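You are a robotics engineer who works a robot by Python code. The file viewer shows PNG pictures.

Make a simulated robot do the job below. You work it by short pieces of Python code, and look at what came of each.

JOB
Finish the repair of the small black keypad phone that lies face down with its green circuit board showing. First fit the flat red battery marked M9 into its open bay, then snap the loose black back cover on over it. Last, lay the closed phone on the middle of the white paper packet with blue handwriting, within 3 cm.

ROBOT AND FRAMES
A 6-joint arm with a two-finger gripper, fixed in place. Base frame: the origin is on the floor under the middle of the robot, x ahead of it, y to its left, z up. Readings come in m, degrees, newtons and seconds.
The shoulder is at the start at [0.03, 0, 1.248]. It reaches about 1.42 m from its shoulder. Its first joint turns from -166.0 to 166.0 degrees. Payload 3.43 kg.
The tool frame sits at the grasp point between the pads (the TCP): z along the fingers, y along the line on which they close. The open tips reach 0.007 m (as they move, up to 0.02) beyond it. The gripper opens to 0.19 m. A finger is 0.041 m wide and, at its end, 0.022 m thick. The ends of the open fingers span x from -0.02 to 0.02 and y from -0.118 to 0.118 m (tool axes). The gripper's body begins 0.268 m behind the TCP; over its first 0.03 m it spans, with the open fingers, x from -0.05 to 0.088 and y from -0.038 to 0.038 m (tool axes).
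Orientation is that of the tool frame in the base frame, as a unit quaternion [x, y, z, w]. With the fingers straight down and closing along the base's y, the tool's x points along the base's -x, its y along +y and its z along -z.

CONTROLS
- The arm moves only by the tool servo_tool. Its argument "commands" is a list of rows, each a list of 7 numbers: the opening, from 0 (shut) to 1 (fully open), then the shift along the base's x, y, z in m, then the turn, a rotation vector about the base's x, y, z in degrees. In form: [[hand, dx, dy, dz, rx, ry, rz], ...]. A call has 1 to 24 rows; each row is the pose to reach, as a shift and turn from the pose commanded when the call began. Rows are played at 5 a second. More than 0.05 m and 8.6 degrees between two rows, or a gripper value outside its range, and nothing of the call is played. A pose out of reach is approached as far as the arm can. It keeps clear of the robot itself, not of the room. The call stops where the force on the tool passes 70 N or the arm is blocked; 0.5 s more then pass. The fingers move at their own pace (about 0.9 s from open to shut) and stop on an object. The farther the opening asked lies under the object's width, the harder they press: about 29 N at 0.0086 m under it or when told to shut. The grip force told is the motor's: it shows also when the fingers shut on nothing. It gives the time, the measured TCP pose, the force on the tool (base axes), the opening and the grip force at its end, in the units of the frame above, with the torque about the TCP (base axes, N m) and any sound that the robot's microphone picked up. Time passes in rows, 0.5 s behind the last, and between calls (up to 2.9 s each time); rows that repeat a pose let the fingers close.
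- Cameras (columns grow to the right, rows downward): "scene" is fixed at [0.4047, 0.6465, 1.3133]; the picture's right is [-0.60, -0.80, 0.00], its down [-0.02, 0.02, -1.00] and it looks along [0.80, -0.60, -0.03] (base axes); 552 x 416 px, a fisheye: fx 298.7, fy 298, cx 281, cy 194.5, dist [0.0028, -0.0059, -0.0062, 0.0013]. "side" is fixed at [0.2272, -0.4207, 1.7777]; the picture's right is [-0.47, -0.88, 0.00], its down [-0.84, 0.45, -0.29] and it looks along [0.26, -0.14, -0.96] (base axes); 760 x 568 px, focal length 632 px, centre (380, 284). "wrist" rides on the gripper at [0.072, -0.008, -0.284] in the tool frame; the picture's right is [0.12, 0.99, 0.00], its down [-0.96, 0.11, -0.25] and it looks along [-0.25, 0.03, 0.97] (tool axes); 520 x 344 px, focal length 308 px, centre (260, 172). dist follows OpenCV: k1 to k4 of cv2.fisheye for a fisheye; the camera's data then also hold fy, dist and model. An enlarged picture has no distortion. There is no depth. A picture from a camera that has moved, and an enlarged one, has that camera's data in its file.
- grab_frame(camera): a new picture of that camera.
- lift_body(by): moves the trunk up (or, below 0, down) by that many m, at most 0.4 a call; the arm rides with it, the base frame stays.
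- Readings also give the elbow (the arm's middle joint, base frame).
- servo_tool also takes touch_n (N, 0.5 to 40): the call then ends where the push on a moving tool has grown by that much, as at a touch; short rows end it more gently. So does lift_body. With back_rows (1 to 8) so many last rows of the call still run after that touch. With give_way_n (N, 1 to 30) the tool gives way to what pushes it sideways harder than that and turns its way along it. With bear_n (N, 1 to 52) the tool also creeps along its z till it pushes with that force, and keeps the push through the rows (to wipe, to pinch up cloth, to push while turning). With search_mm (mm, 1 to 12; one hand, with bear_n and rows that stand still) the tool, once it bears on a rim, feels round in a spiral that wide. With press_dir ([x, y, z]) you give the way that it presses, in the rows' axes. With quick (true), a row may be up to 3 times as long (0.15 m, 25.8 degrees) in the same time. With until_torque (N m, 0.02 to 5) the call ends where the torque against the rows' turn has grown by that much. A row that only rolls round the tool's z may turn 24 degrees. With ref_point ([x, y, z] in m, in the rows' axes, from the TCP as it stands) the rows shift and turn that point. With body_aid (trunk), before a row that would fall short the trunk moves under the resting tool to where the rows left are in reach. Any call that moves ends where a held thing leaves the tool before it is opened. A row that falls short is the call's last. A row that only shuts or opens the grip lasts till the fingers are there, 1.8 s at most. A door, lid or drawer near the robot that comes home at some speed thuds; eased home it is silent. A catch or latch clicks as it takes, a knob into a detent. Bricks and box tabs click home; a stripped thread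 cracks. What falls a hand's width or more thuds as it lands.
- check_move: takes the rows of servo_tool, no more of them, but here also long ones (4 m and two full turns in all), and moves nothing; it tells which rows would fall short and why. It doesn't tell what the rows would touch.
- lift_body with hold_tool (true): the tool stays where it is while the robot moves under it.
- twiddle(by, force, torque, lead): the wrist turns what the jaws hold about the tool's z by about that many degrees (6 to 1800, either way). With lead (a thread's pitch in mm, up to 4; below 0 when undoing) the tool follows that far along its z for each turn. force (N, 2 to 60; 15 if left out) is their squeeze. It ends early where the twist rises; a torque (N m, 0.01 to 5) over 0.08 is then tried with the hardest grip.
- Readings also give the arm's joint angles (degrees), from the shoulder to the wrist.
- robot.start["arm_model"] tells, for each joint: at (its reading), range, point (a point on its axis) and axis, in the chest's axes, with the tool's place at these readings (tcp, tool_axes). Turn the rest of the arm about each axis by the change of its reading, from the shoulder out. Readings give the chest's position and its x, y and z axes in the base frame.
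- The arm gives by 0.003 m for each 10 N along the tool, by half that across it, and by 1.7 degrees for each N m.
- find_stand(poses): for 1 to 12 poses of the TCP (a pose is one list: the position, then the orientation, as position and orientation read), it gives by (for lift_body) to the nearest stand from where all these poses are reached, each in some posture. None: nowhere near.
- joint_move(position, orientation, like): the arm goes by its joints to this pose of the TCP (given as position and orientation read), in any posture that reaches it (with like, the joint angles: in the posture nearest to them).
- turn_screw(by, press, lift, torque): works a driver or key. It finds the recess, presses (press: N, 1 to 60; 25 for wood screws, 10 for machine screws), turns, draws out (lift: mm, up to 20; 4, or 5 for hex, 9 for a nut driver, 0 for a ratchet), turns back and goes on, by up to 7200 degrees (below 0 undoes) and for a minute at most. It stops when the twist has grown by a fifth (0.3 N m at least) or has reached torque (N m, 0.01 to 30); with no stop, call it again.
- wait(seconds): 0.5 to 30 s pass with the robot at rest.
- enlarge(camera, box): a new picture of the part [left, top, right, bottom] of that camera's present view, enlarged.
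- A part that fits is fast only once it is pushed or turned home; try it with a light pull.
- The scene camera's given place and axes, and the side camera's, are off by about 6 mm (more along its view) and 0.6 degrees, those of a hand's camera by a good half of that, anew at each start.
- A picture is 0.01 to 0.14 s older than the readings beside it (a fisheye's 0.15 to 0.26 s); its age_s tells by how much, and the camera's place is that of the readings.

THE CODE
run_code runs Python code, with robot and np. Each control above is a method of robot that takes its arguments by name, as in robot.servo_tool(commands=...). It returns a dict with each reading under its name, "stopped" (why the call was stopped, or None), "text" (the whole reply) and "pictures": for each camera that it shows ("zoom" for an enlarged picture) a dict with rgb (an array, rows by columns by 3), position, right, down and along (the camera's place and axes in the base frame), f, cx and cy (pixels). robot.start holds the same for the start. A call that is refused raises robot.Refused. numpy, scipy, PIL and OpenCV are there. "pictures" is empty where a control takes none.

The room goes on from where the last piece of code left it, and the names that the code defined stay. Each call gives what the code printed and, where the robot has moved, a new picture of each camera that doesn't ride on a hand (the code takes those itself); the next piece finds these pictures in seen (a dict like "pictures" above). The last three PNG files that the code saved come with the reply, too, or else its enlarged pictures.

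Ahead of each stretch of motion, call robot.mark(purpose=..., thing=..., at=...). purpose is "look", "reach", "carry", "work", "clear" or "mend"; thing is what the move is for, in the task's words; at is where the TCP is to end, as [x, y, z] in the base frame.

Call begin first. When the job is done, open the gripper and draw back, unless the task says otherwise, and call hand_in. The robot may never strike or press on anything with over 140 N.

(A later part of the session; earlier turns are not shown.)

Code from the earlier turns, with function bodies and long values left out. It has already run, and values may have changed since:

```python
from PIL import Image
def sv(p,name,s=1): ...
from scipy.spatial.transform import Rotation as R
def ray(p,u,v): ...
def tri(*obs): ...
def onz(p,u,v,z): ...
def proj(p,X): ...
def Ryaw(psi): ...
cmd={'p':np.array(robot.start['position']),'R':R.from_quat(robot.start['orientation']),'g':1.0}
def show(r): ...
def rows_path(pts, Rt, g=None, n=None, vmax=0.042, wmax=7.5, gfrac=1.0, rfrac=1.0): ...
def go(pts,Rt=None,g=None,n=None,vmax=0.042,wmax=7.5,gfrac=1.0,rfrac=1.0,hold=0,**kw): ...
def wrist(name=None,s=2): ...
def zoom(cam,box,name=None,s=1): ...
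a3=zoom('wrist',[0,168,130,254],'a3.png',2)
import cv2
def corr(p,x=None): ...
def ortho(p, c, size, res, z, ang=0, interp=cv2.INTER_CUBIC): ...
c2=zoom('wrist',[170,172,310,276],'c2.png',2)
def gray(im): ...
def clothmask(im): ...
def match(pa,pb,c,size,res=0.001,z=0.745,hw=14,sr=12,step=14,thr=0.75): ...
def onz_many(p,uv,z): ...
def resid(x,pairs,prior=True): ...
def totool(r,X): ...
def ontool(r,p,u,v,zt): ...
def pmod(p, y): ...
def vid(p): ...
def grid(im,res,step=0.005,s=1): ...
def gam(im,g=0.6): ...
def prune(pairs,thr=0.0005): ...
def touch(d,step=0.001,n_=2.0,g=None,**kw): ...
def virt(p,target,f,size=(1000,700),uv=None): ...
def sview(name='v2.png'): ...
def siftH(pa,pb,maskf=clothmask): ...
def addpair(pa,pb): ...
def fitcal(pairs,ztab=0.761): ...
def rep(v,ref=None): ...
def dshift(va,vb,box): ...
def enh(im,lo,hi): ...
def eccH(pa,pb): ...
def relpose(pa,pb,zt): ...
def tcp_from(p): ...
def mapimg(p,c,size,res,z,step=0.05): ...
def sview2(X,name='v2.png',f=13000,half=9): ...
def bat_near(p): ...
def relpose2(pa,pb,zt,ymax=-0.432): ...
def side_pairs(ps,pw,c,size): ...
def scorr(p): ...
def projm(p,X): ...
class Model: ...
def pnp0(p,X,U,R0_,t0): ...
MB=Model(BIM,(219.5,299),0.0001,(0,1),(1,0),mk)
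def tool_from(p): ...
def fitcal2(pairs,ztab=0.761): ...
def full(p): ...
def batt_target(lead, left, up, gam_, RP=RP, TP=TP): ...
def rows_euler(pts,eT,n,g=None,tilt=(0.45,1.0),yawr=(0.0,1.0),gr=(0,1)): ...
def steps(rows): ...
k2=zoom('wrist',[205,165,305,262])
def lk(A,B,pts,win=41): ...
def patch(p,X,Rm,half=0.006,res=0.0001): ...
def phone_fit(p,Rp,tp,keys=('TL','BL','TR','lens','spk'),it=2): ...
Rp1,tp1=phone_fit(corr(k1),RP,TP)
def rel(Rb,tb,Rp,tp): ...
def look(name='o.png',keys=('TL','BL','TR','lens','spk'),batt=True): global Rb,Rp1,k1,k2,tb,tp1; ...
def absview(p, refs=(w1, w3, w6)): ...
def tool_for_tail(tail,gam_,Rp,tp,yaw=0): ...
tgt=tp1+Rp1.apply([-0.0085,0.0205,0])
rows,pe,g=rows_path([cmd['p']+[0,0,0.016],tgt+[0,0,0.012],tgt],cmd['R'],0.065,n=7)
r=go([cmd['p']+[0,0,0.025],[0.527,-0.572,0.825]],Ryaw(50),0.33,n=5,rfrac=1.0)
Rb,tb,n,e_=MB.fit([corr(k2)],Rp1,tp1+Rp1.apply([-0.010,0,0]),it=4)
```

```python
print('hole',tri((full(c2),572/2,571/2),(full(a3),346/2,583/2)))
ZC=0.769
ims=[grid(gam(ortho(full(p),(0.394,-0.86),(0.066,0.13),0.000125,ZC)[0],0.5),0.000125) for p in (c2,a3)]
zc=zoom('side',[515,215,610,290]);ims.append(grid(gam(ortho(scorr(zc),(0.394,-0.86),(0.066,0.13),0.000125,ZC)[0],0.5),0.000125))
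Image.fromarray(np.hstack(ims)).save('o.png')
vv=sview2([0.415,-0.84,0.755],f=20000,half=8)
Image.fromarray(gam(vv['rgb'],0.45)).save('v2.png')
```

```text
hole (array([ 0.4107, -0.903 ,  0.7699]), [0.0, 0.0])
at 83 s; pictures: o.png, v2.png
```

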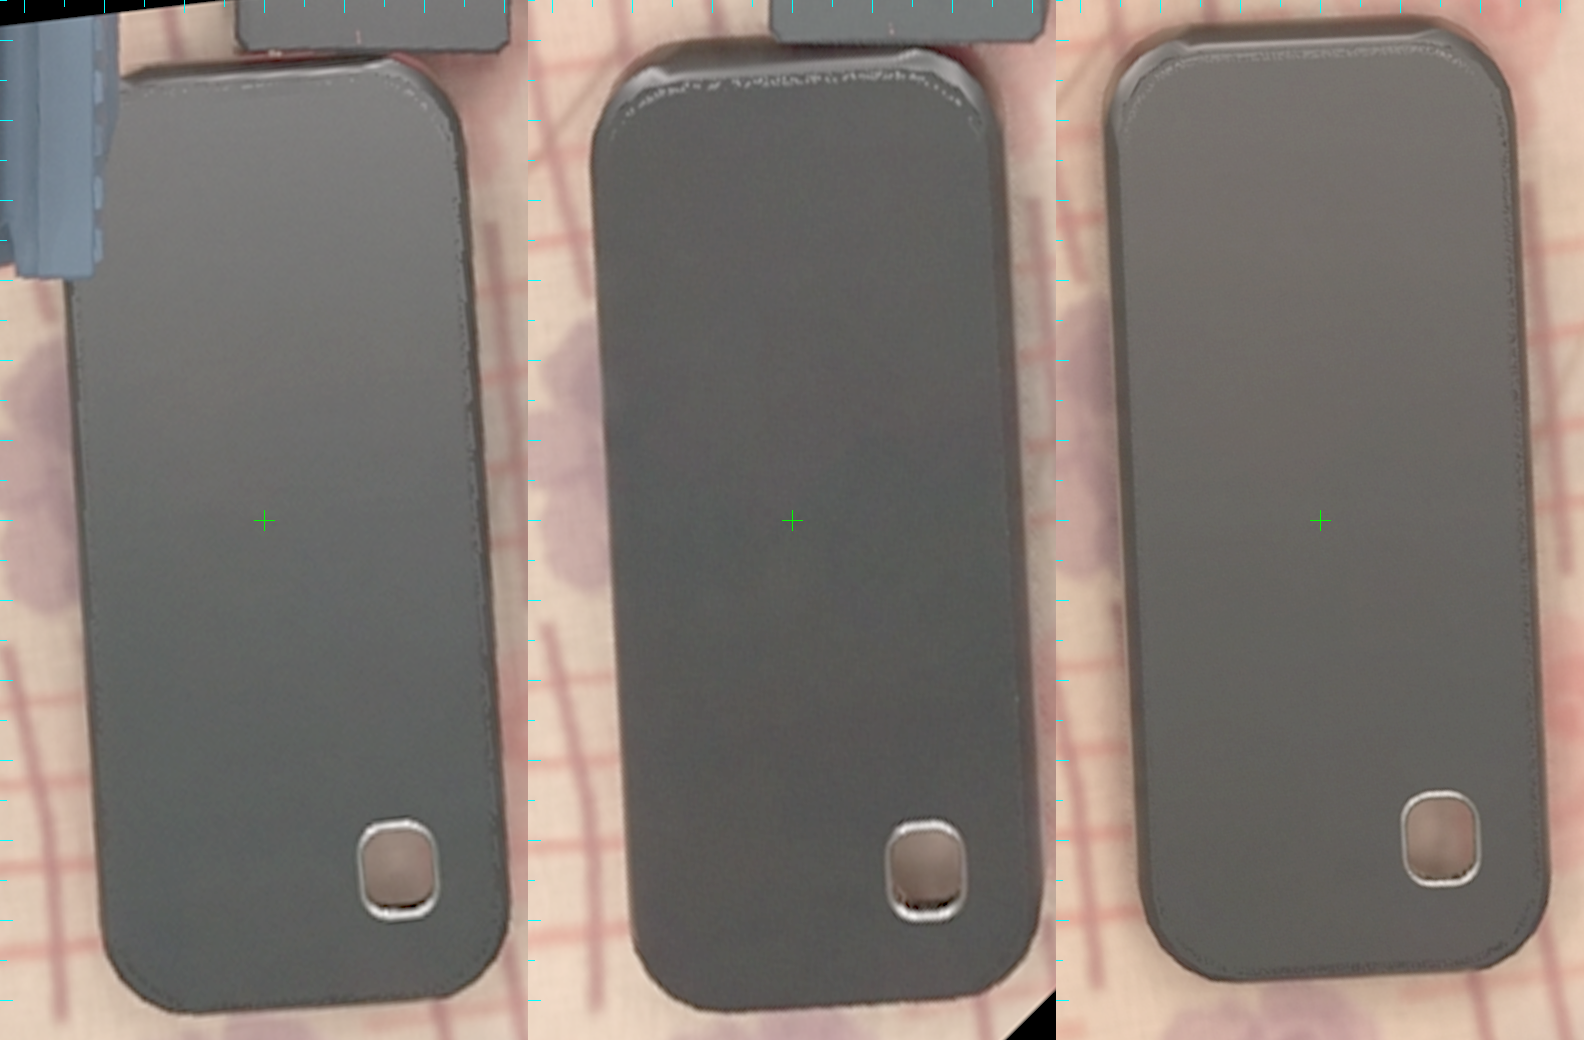

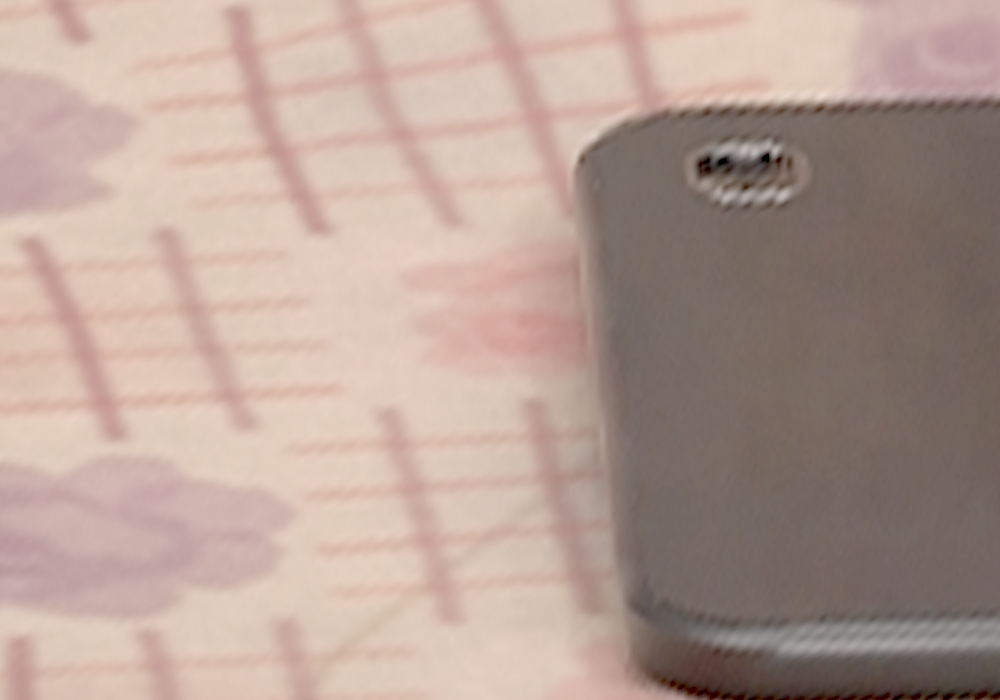

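```python
robot.mark(purpose='reach',thing='black back cover',at=[0.396,-0.862,0.780])
rows,pe,Re,g=rows_euler([[0.51,-0.62,0.875],[0.42,-0.80,0.875],[0.396,-0.862,0.86],[0.396,-0.862,0.798]],[-86.7,0,0],19,g=0.315,tilt=(0,1),yawr=(0,0.97))
print(steps(rows),robot.check_move(commands=rows)['text'])
r=robot.servo_tool(commands=rows);show(r);cmd['p']=pe;cmd['R']=Re;cmd['g']=g;r20=r
n1=zoom('wrist',[160,95,360,232],'n1.png',2);w12=wrist()
im=grid(gam(ortho(corr(n1),(0.396,-0.862),(0.09,0.13),0.000125,0.7685,ang=3.3)[0],0.5),0.000125);Image.fromarray(im).save('o.png')
print(tcp_from(n1))
```

```text
(np.float64(0.021038842832656217), np.float64(8.289872650090988)) every row is in reach
pos [0.3963, -0.8613, 0.7987] ypr [-86.76   0.     0.  ] F [-0.1, -0.4, -1.4] T [0.04, -0.04, 0.0] w 0.0599 gf 0.1 stopped None
[ 0.3958 -0.8627  0.7986]
at 87 s; pictures: scene, side, n1.png, o.png
```

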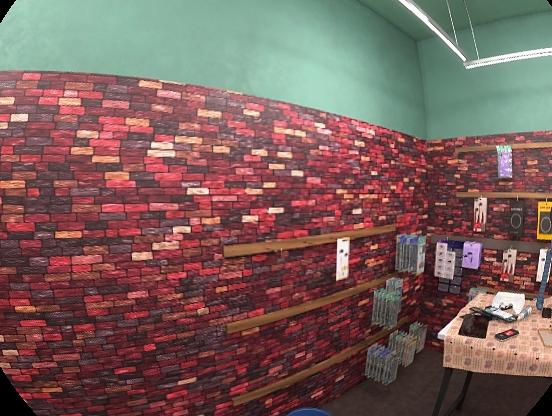

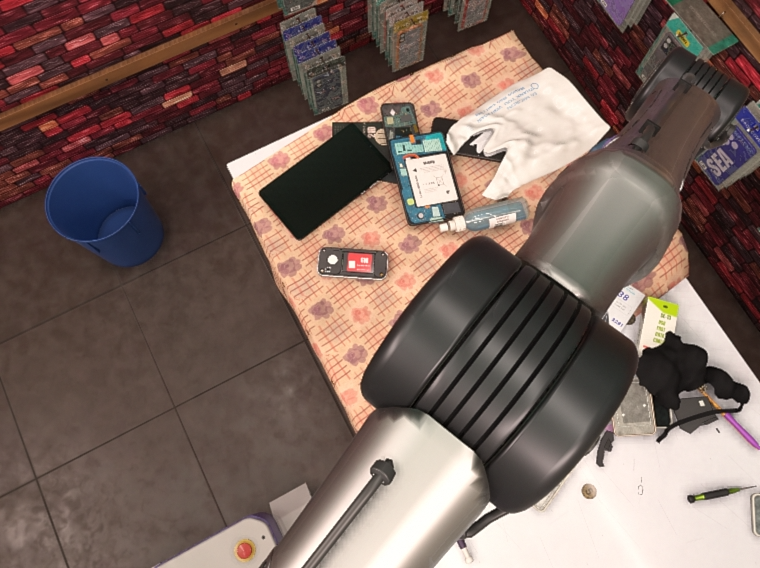

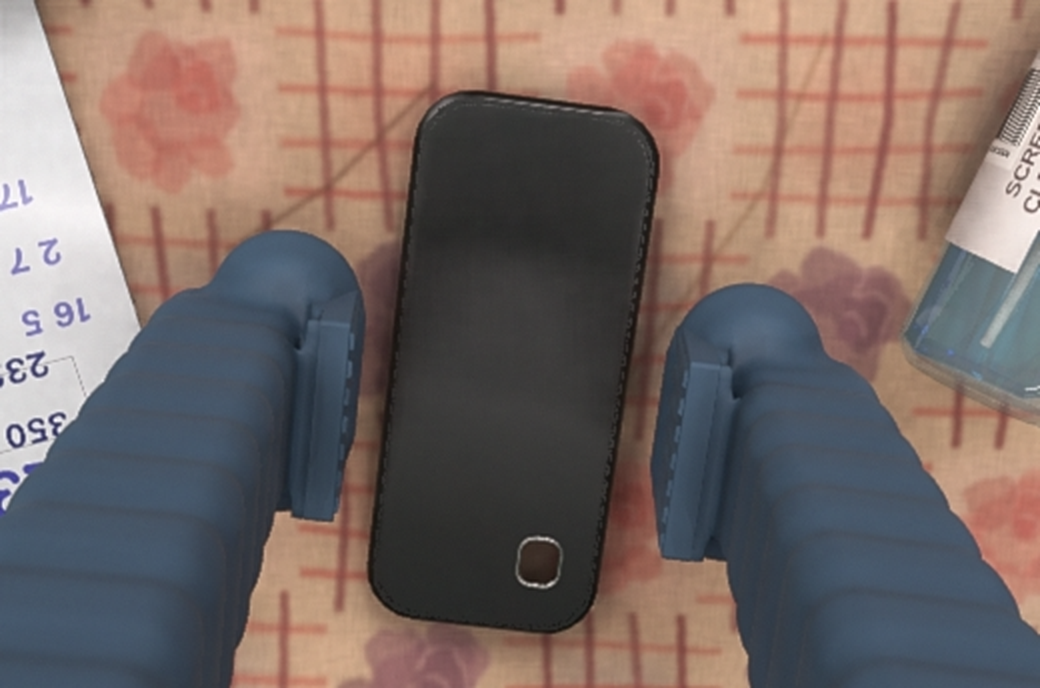

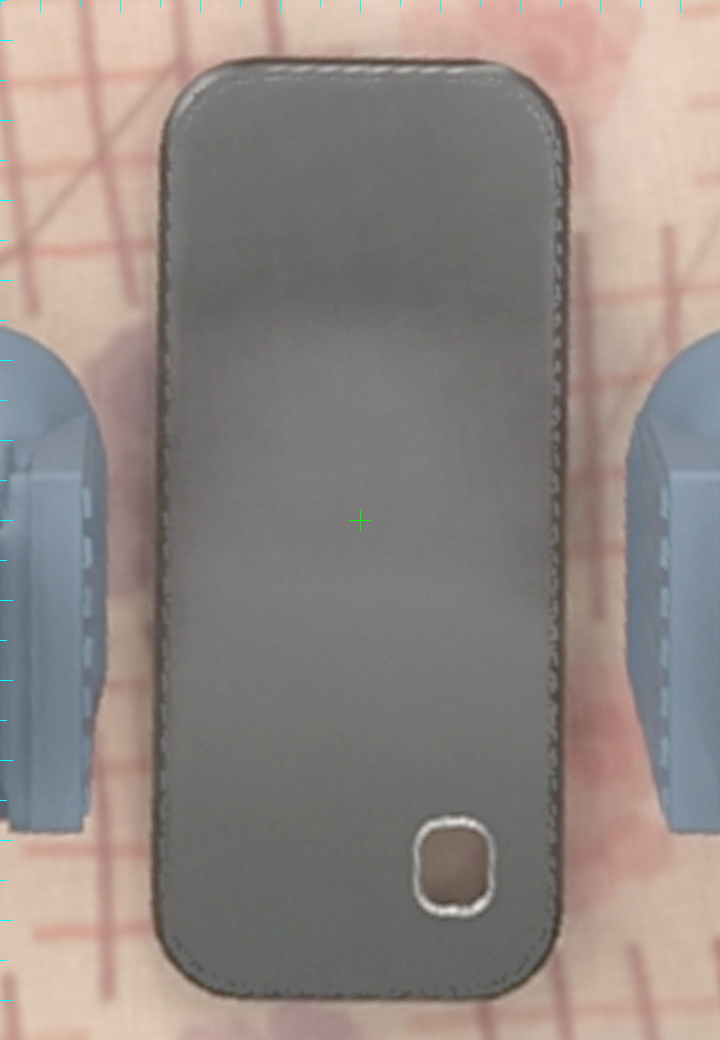

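```python
r=go([0.3962,-0.8628,0.7835],Ryaw(-87.3),0.277,n=4,gfrac=0.6)
r=touch([0,0,-0.007],step=0.0007,n_=3.0)
n2=zoom('wrist',[160,100,360,237],'n2.png',2)
def sview3(name='v2.png'): return sview2([0.392,-0.845,0.755],name,f=11000,half=10)
v20=sview3()
```

```text
pos [0.3962, -0.863, 0.7845] ypr [-87.25   0.08  -0.08] F [0.1, 1.0, 0.3] T [-0.03, 0.0, 0.01] w 0.053 gf 0.0 stopped None
pos [0.3963, -0.8631, 0.7805] ypr [-87.25   0.     0.  ] F [-1.3, 1.2, 2.3] T [0.01, -0.04, -0.03] w 0.053 gf 0.0 stopped stopped in row 8: the force on the tool changed by as much as was asked; the commanded pose now lies on the row's line, as far along as the tool got
at 91 s; pictures: scene, side, n2.png, v2.png
```

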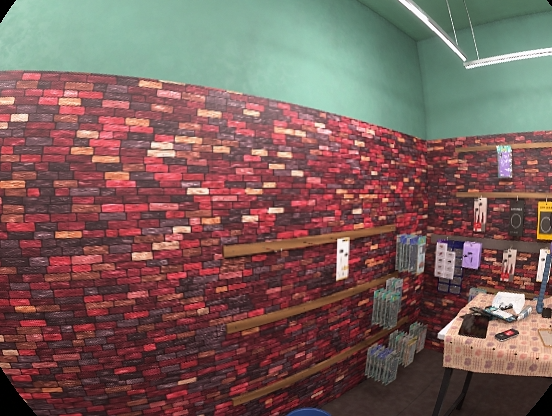

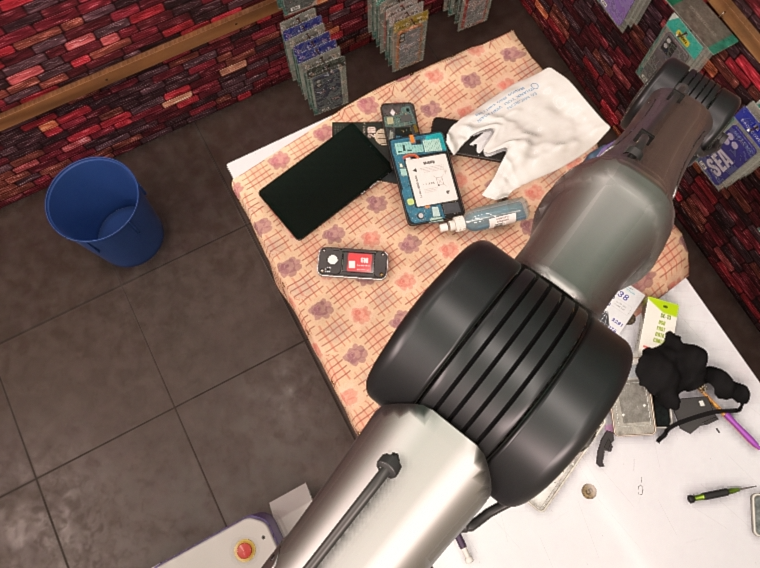

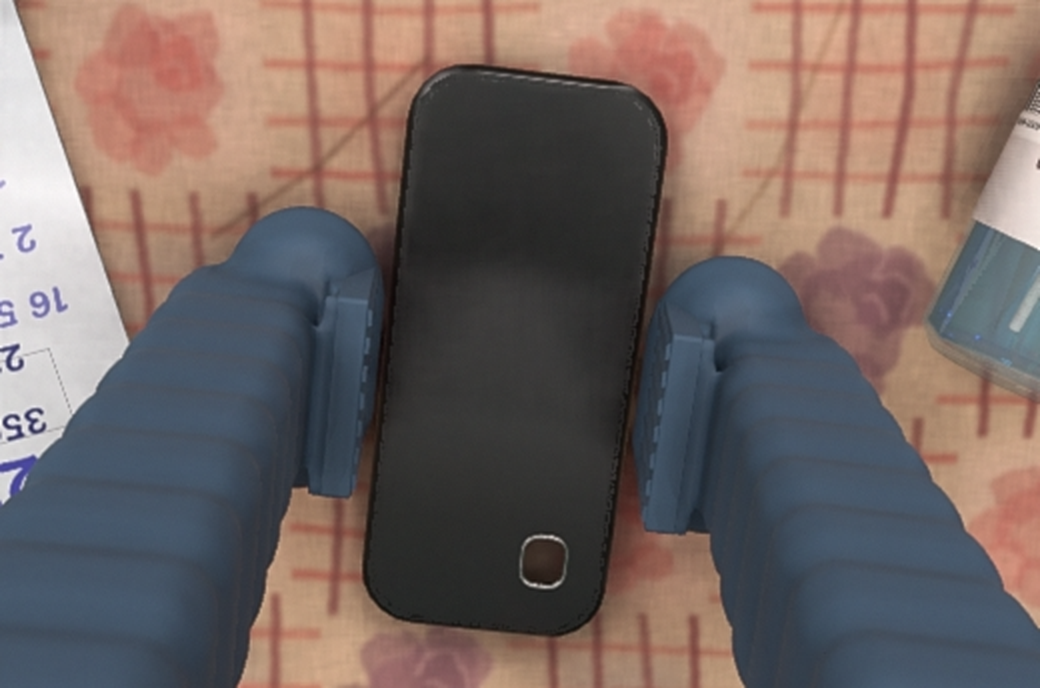

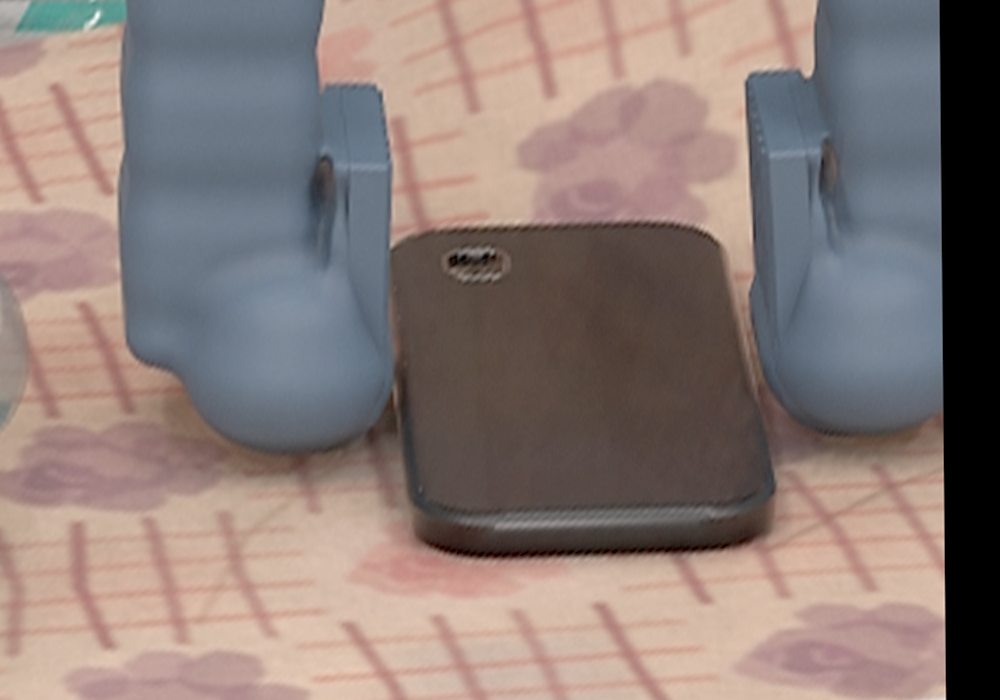

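```python
cmd['p']=np.array([0.3962,-0.8630,0.7795])
r=robot.servo_tool(commands=[[0.2605,0,0,-0.0005,0,0,0],[0.2605,0,0,-0.001,0,0,0]]);show(r)
g=0.2435
r=robot.servo_tool(commands=[[g,0,0,-0.0003,0,0,0],[g,0,0,-0.0003,0,0,0]]);show(r);cmd['g']=g;cmd['p']=cmd['p']+[0,0,-0.0013]
n3=zoom('wrist',[160,100,360,237],'n3.png',2)
v21=sview3()
print(dshift(v20,v21,(300,110,385,290)),dshift(v20,v21,(765,110,850,280)),dshift(v20,v21,(420,490,760,570)))
```

```text
pos [0.3961, -0.8628, 0.7805] ypr [-87.25   0.     0.  ] F [-0.9, -0.1, 4.9] T [-0.02, -0.02, -0.01] w 0.0508 gf 2.2 stopped None
pos [0.3964, -0.8628, 0.7806] ypr [-87.25   0.     0.  ] F [-0.1, 0.6, 4.4] T [0.01, -0.02, -0.05] w 0.0508 gf 12.7 stopped None
(9, 0, 0.99) (-10, 1, 0.99) (0, 0, 1.0)
at 92 s; pictures: scene, side, n3.png, v2.png
```

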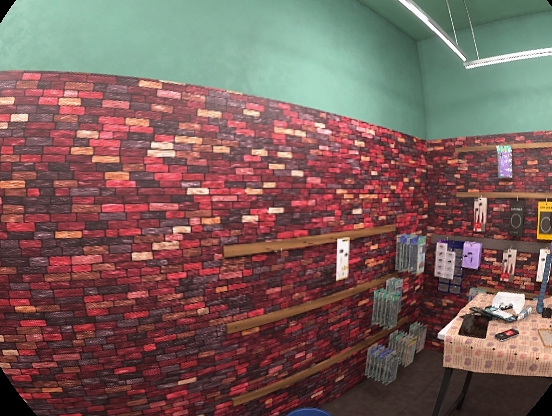

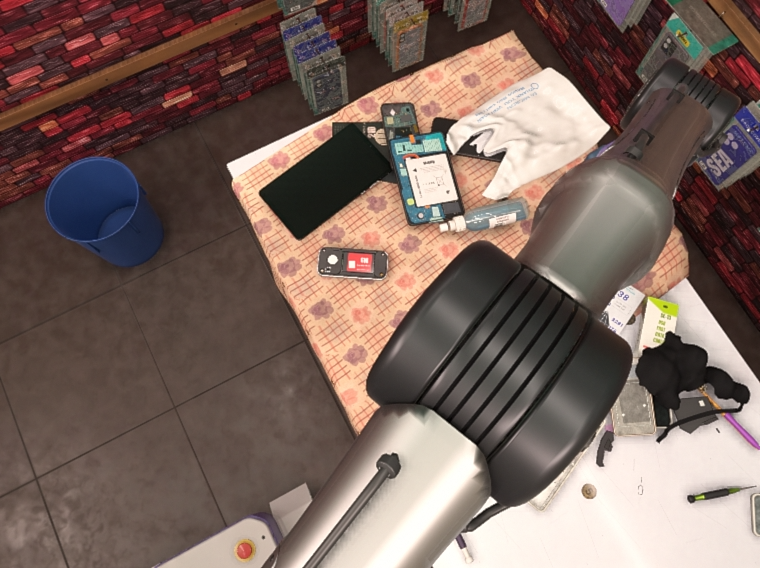

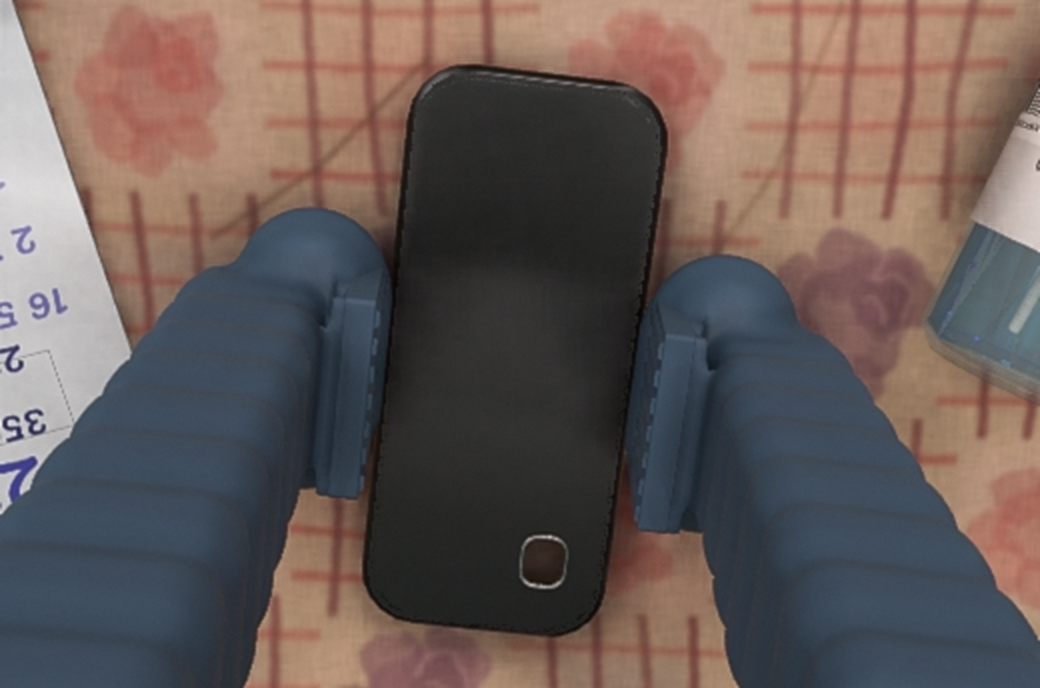

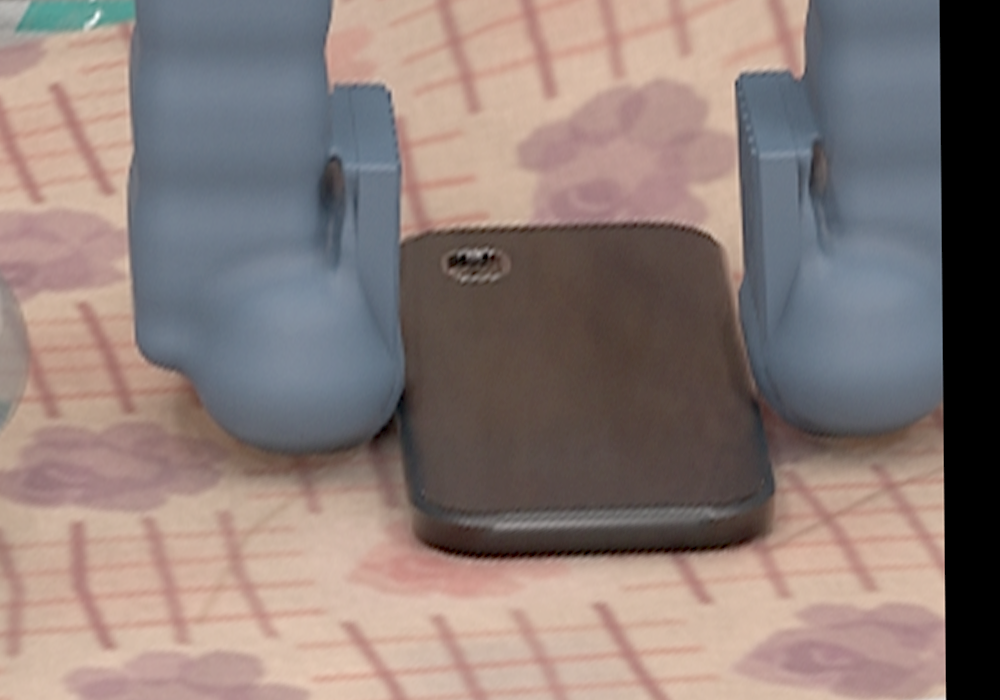

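```python
n3a=zoom('wrist',[222,106,312,166]);n3b=zoom('wrist',[210,178,300,238]);w13=wrist()
robot.mark(purpose='carry',thing='black back cover',at=[0.546,-0.542,0.79])
rows=[[g,0,0,z,0,0,0] for z in (0.002,0.005,0.010,0.017)]
r=robot.servo_tool(commands=rows);show(r);cmd['p']=cmd['p']+[0,0,0.017]
n4=zoom('wrist',[160,100,360,237],'n4.png',2)
v22=sview3()
```

```text
pos [0.3956, -0.863, 0.7964] ypr [-87.25   0.     0.  ] F [0.3, 0.1, 0.0] T [0.01, 0.01, 0.01] w 0.0504 gf 0.0 stopped None
at 94 s; pictures: scene, side, n4.png, v2.png
```

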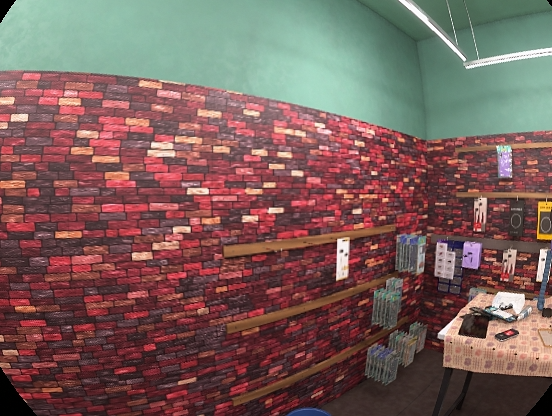

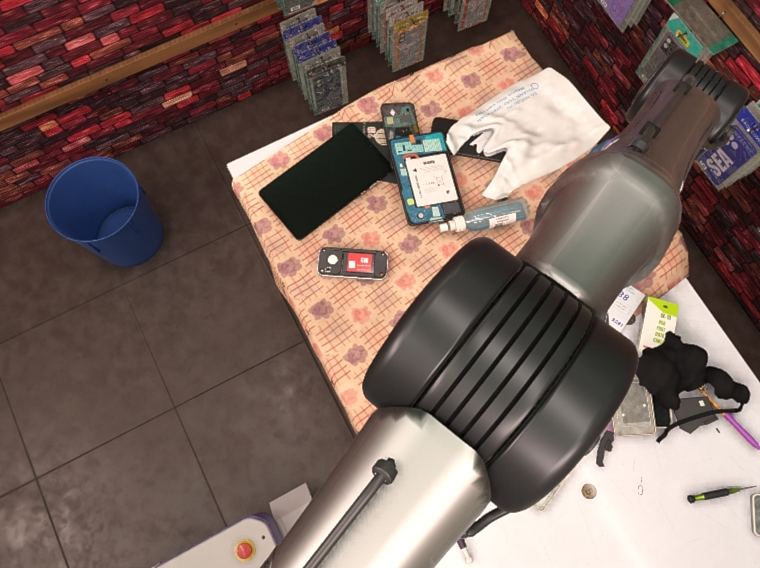

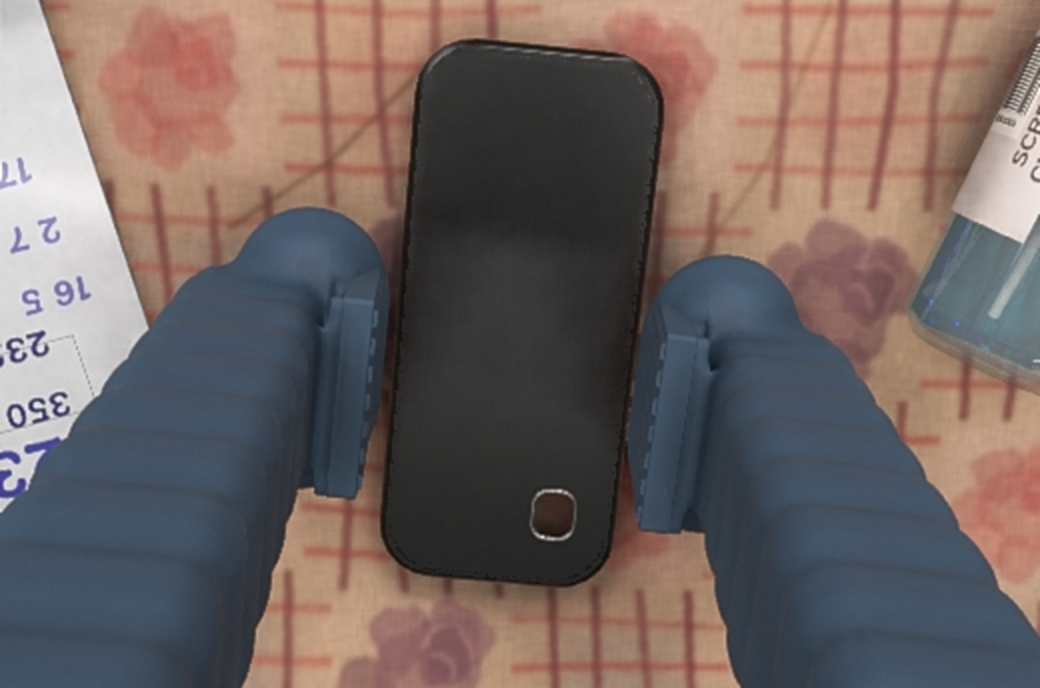

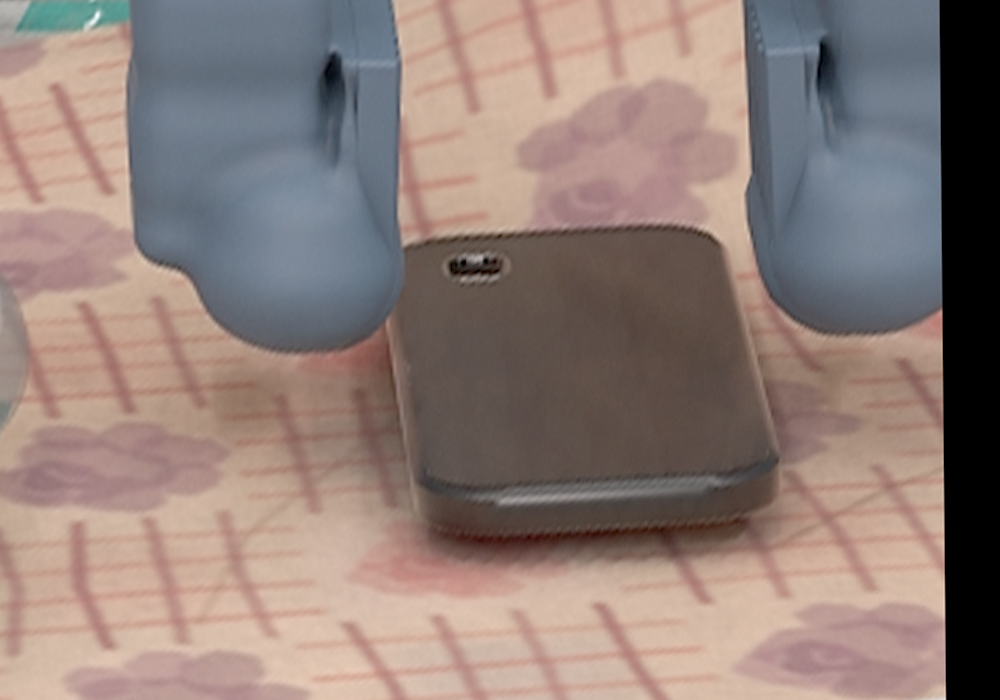

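```python
print(r['text'])
r=robot.wait(seconds=0.5);show(r);print(r['text'])
n5=zoom('wrist',[160,100,360,237],'n5.png',2)
v23=sview3()
im=grid(gam(ortho(corr(n5),(0.396,-0.862),(0.09,0.13),0.000125,0.7685,ang=2.64)[0],0.5),0.000125);Image.fromarray(im).save('o.png')
```

```text
time: 93.7
position: [0.3956, -0.863, 0.7964]
orientation: [0.69, 0.724, 0.0, 0.0]
force: [0.3, 0.1, 0.0]
ft_torque: [0.01, 0.01, 0.01]
grip_width: 0.0504
grip_force: 0.0
joint angles: [67.1, 69.5, 0.0, 53.0, 0.0, 57.5, 20.3]
elbow: [0.2445, -0.5065, 1.4041]
joints allow a turn about the tool's z of: [150.0, -190.0]
trunk travel left (down, up): [-0.225, 0.215]
chest position: [-0.0003, -0.0007, 1.2461]
chest axes: [[1.0, 0.0, -0.0005], [0.0, 1.0, 0.0002], [0.0005, -0.0002, 1.0]]
pos [0.3958, -0.863, 0.7962] ypr [-87.25  -0.08  -0.08] F [-1.0, -0.5, 0.5] T [-0.01, 0.0, 0.01] w 0.0466 gf 0.2 stopped None
time: 94.2
position: [0.3958, -0.863, 0.7962]
orientation: [0.69, 0.724, -0.001, 0.0]
force: [-1.0, -0.5, 0.5]
mean force: [-0.16, -0.1, 0.03]
ft_torque: [-0.01, 0.0, 0.01]
grip_width: 0.0466
grip_force: 0.2
joint angles: [67.0, 69.5, 0.0, 53.0, 0.0, 57.5, 20.3]
elbow: [0.2445, -0.5065, 1.4041]
trunk travel left (down, up): [-0.225, 0.215]
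chest position: [-0.0003, -0.0006, 1.2461]
chest axes: [[1.0, 0.0, -0.0006], [0.0, 1.0, 0.0002], [0.0006, -0.0002, 1.0]]
at 94 s; pictures: scene, side, n5.png, v2.png, o.png
```

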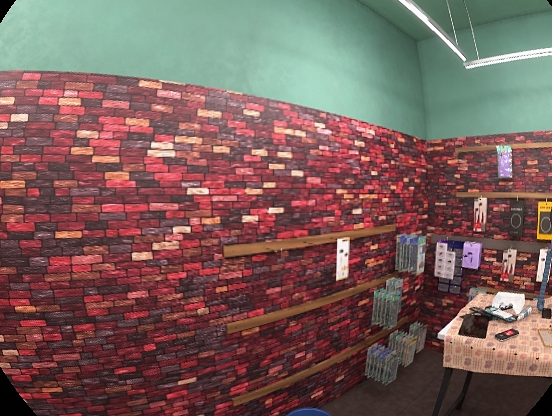

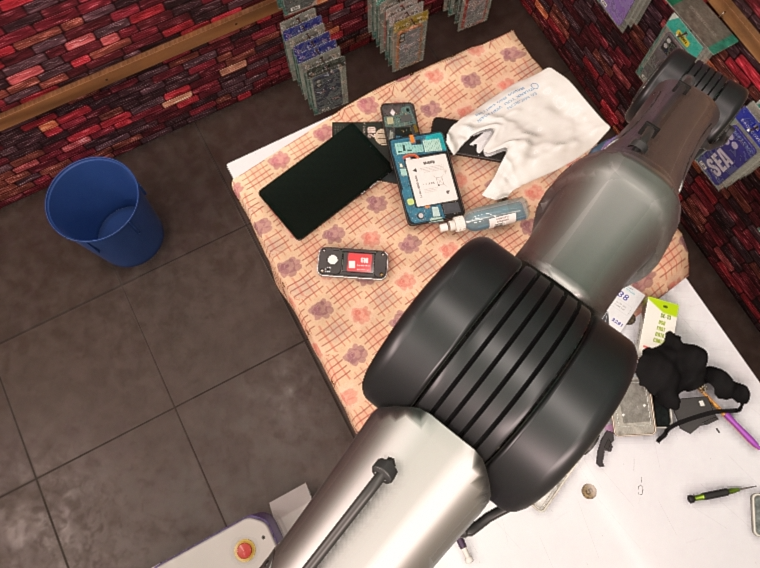

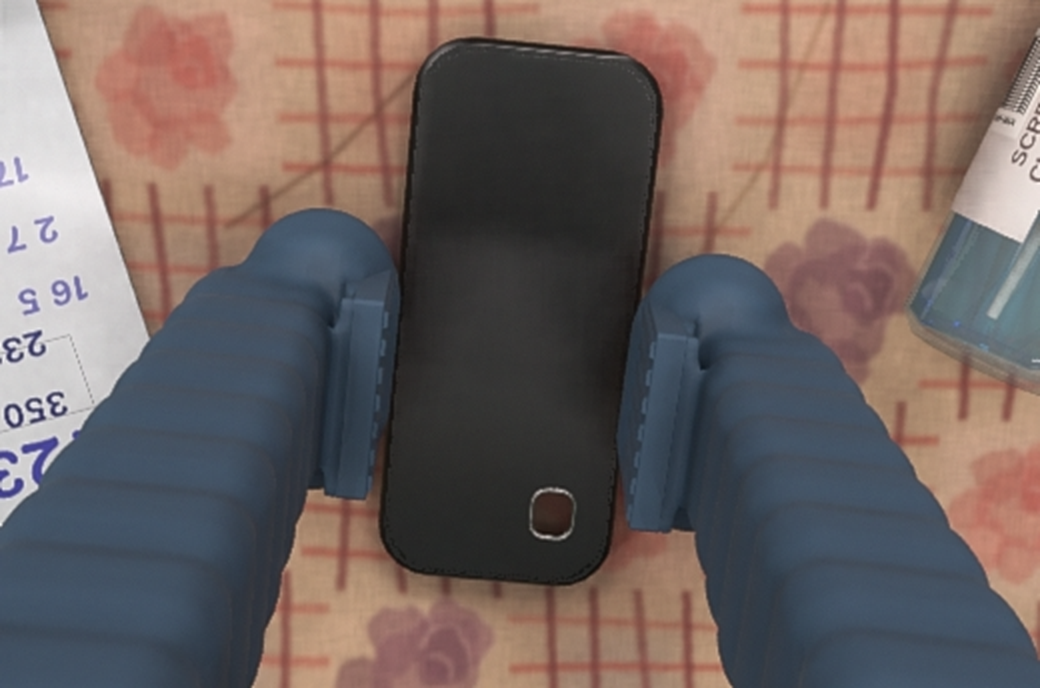

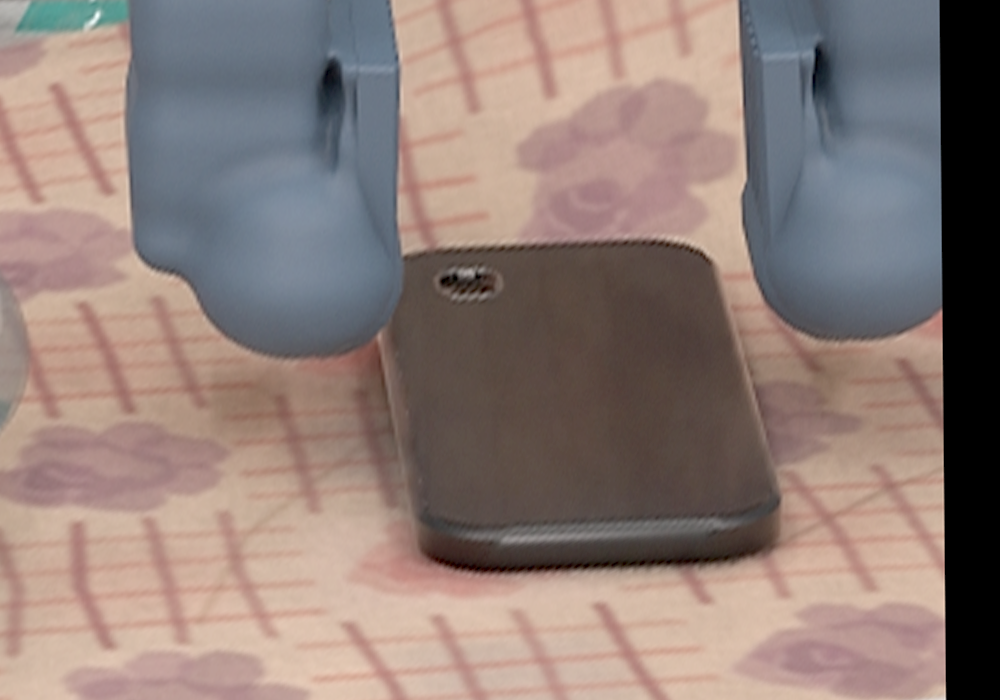

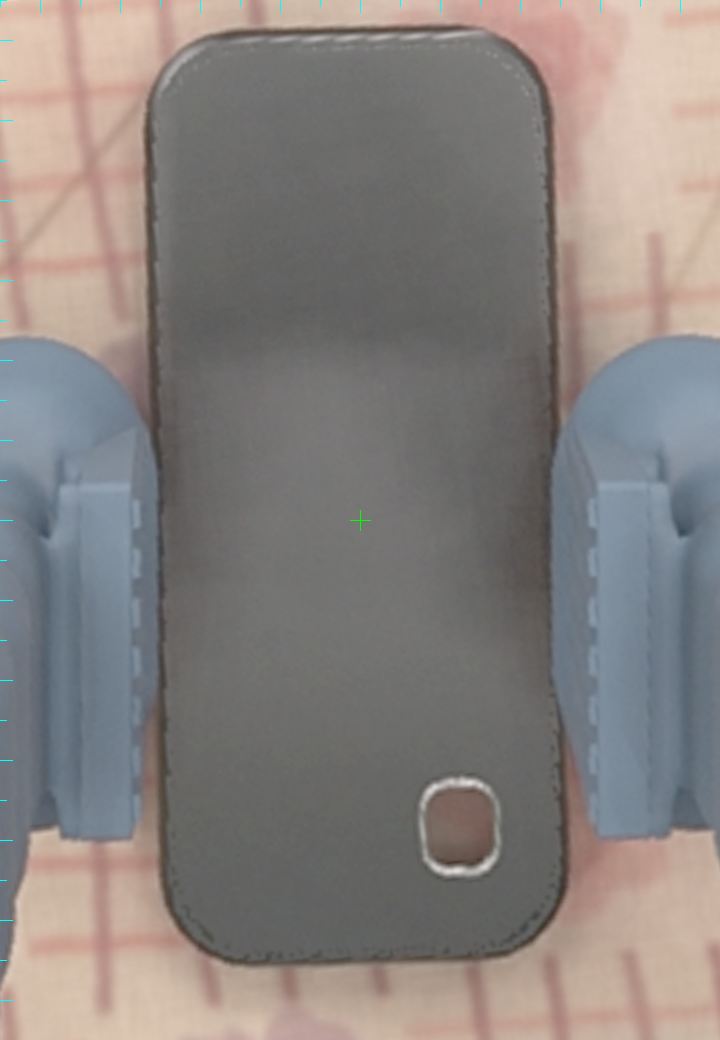

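```python
robot.mark(purpose='mend',thing='black back cover',at=[0.396,-0.859,0.780])
cmd['p']=np.array([0.3958,-0.8630,0.7962])
rows=[[0.29,0.0002,0.0015,-0.002,0,0,0.5],[0.29,0.0003,0.003,-0.008,0,0,1.0],[0.29,0.0003,0.0036,-0.0125,0,0,1.15]]
r=robot.servo_tool(commands=rows);show(r);cmd['g']=0.29;cmd['p']=cmd['p']+[0.0003,0.0036,-0.0125];cmd['R']=R.from_rotvec([0,0,1.15],degrees=True)*cmd['R']
r=touch([0,0,-0.007],step=0.0007,n_=3.0)
cmd['p']=np.array(r['position'])+[0,0,-0.0008]
g=0.228
r=robot.servo_tool(commands=[[0.265,0,0,-0.0005,0,0,0],[g,0,0,-0.0005,0,0,0],[g,0,0,-0.0005,0,0,0]]);show(r);cmd['g']=g;cmd['p']=cmd['p']+[0,0,-0.0005]
n3=zoom('wrist',[160,100,360,237],'n3.png',2)
n3a=zoom('wrist',[222,106,312,166]);n3b=zoom('wrist',[210,178,300,238]);w13=wrist()
v21=sview3()
```

```text
pos [0.3944, -0.8576, 0.7837] ypr [-86.27   0.08  -0.08] F [1.0, -0.1, 0.1] T [0.01, 0.03, -0.02] w 0.0544 gf 0.0 stopped None
pos [0.3959, -0.8593, 0.7803] ypr [-86.27   0.     0.  ] F [-1.0, 2.0, 2.2] T [-0.01, -0.07, 0.05] w 0.0544 gf 0.0 stopped stopped in row 7: the force on the tool changed by as much as was asked; the commanded pose now lies on the row's line, as far along as the tool got
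pos [0.3959, -0.8597, 0.7804] ypr [-86.27   0.     0.  ] F [-0.7, 1.6, 4.0] T [-0.01, -0.03, -0.03] w 0.05 gf 18.6 stopped None
at 98 s; pictures: scene, side, n3.png, v2.png
```

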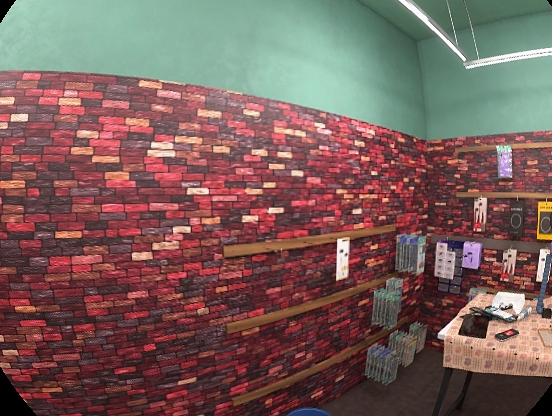

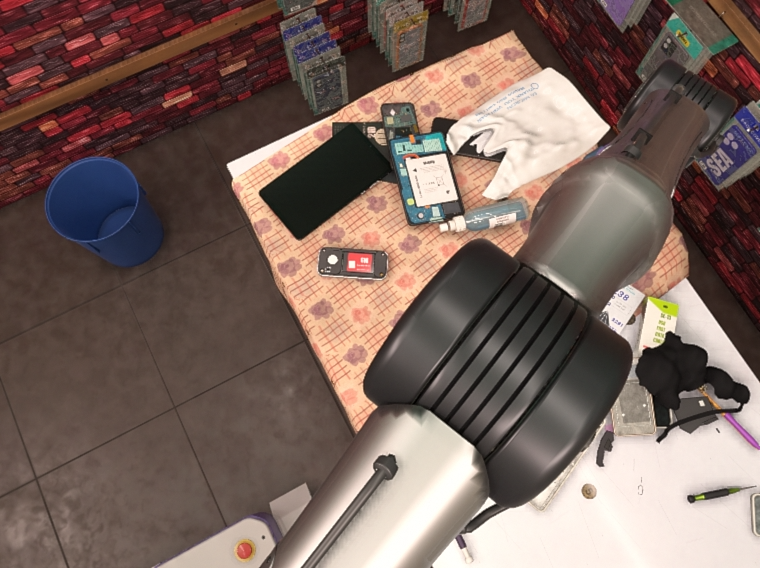

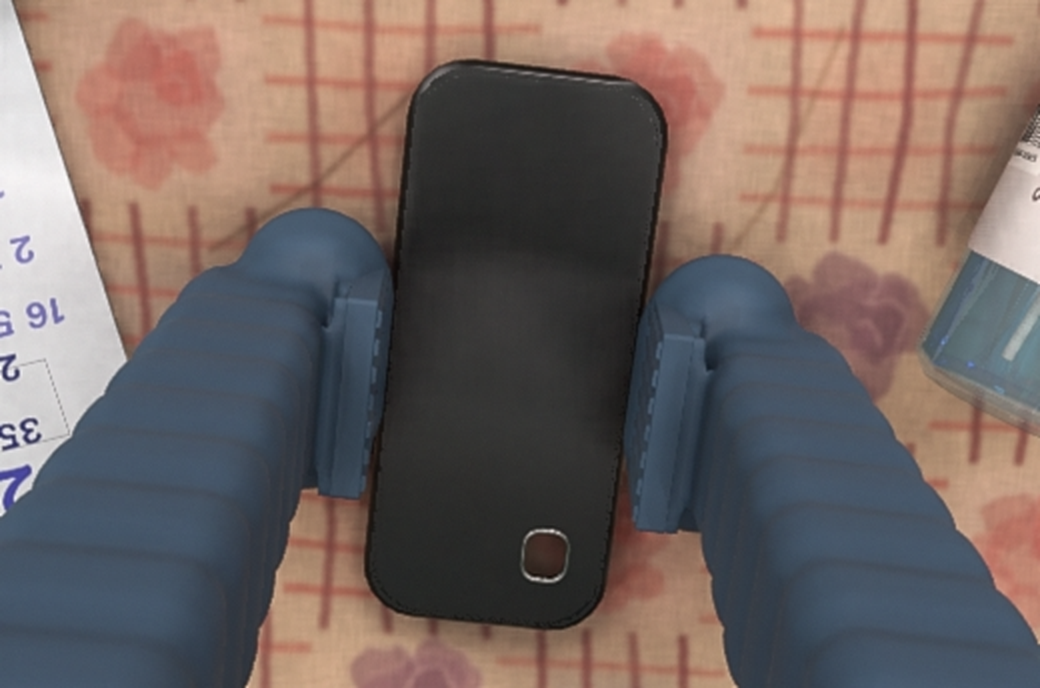

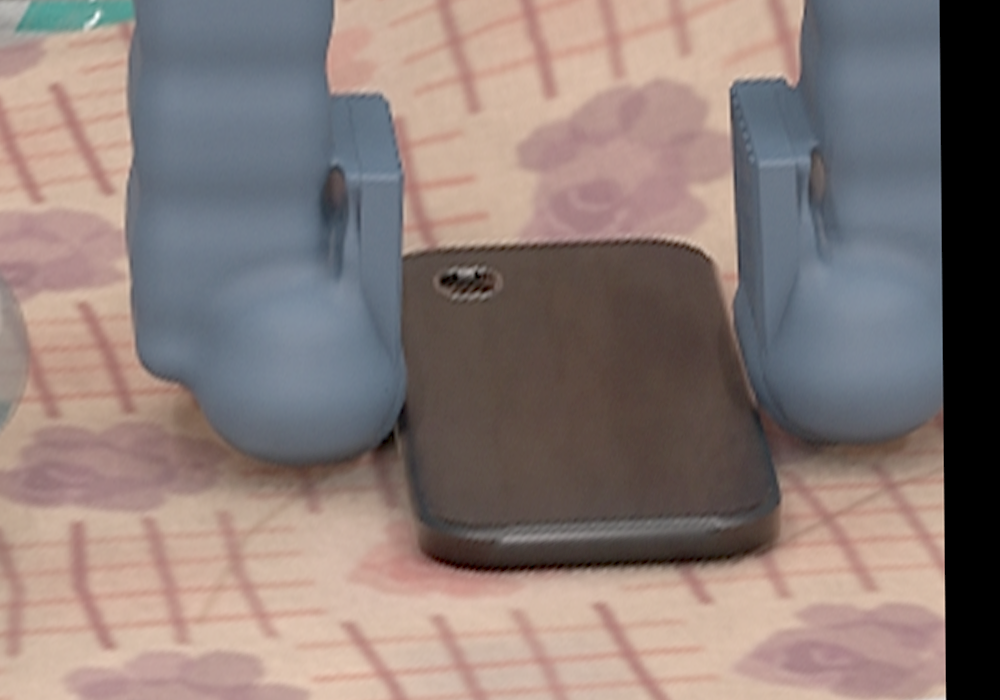

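```python
robot.mark(purpose='carry',thing='black back cover',at=[0.546,-0.542,0.79])
rows=[[g,0,0,z,0,0,0] for z in (0.002,0.005,0.008,0.009)]
r=robot.servo_tool(commands=rows);show(r);cmd['p']=cmd['p']+[0,0,0.009]
n4=zoom('wrist',[160,100,360,237])
r=robot.wait(seconds=1.0);show(r)
n5=zoom('wrist',[160,100,360,237],'n5.png',2)
v22=sview3()
def holeshift(pa,pb):
    A=pa['rgb'][255:300,250:295].mean(2).astype('f4');B=pb['rgb'][240:315,235:310].mean(2).astype('f4')
    A=cv2.resize(A,None,fx=4,fy=4,interpolation=cv2.INTER_CUBIC);B=cv2.resize(B,None,fx=4,fy=4,interpolation=cv2.INTER_CUBIC)
    m=cv2.matchTemplate(B,A,cv2.TM_CCOEFF_NORMED);j,i=np.unravel_index(m.argmax(),m.shape);return (i/4-15,j/4-15,m.max())
print(holeshift(n3,n4),holeshift(n3,n5))
```

```text
pos [0.3951, -0.8593, 0.7887] ypr [-86.27   0.     0.  ] F [-0.4, 0.5, 0.0] T [-0.01, -0.01, -0.05] w 0.05 gf 18.4 stopped None
pos [0.3955, -0.8593, 0.7882] ypr [-86.27   0.     0.  ] F [-0.7, 0.6, 0.3] T [-0.02, 0.03, 0.03] w 0.05 gf 18.6 stopped None
(np.float64(0.0), np.float64(0.0), np.float32(0.9159066)) (np.float64(0.0), np.float64(0.0), np.float32(0.9203332))
at 100 s; pictures: scene, side, n5.png, v2.png
```

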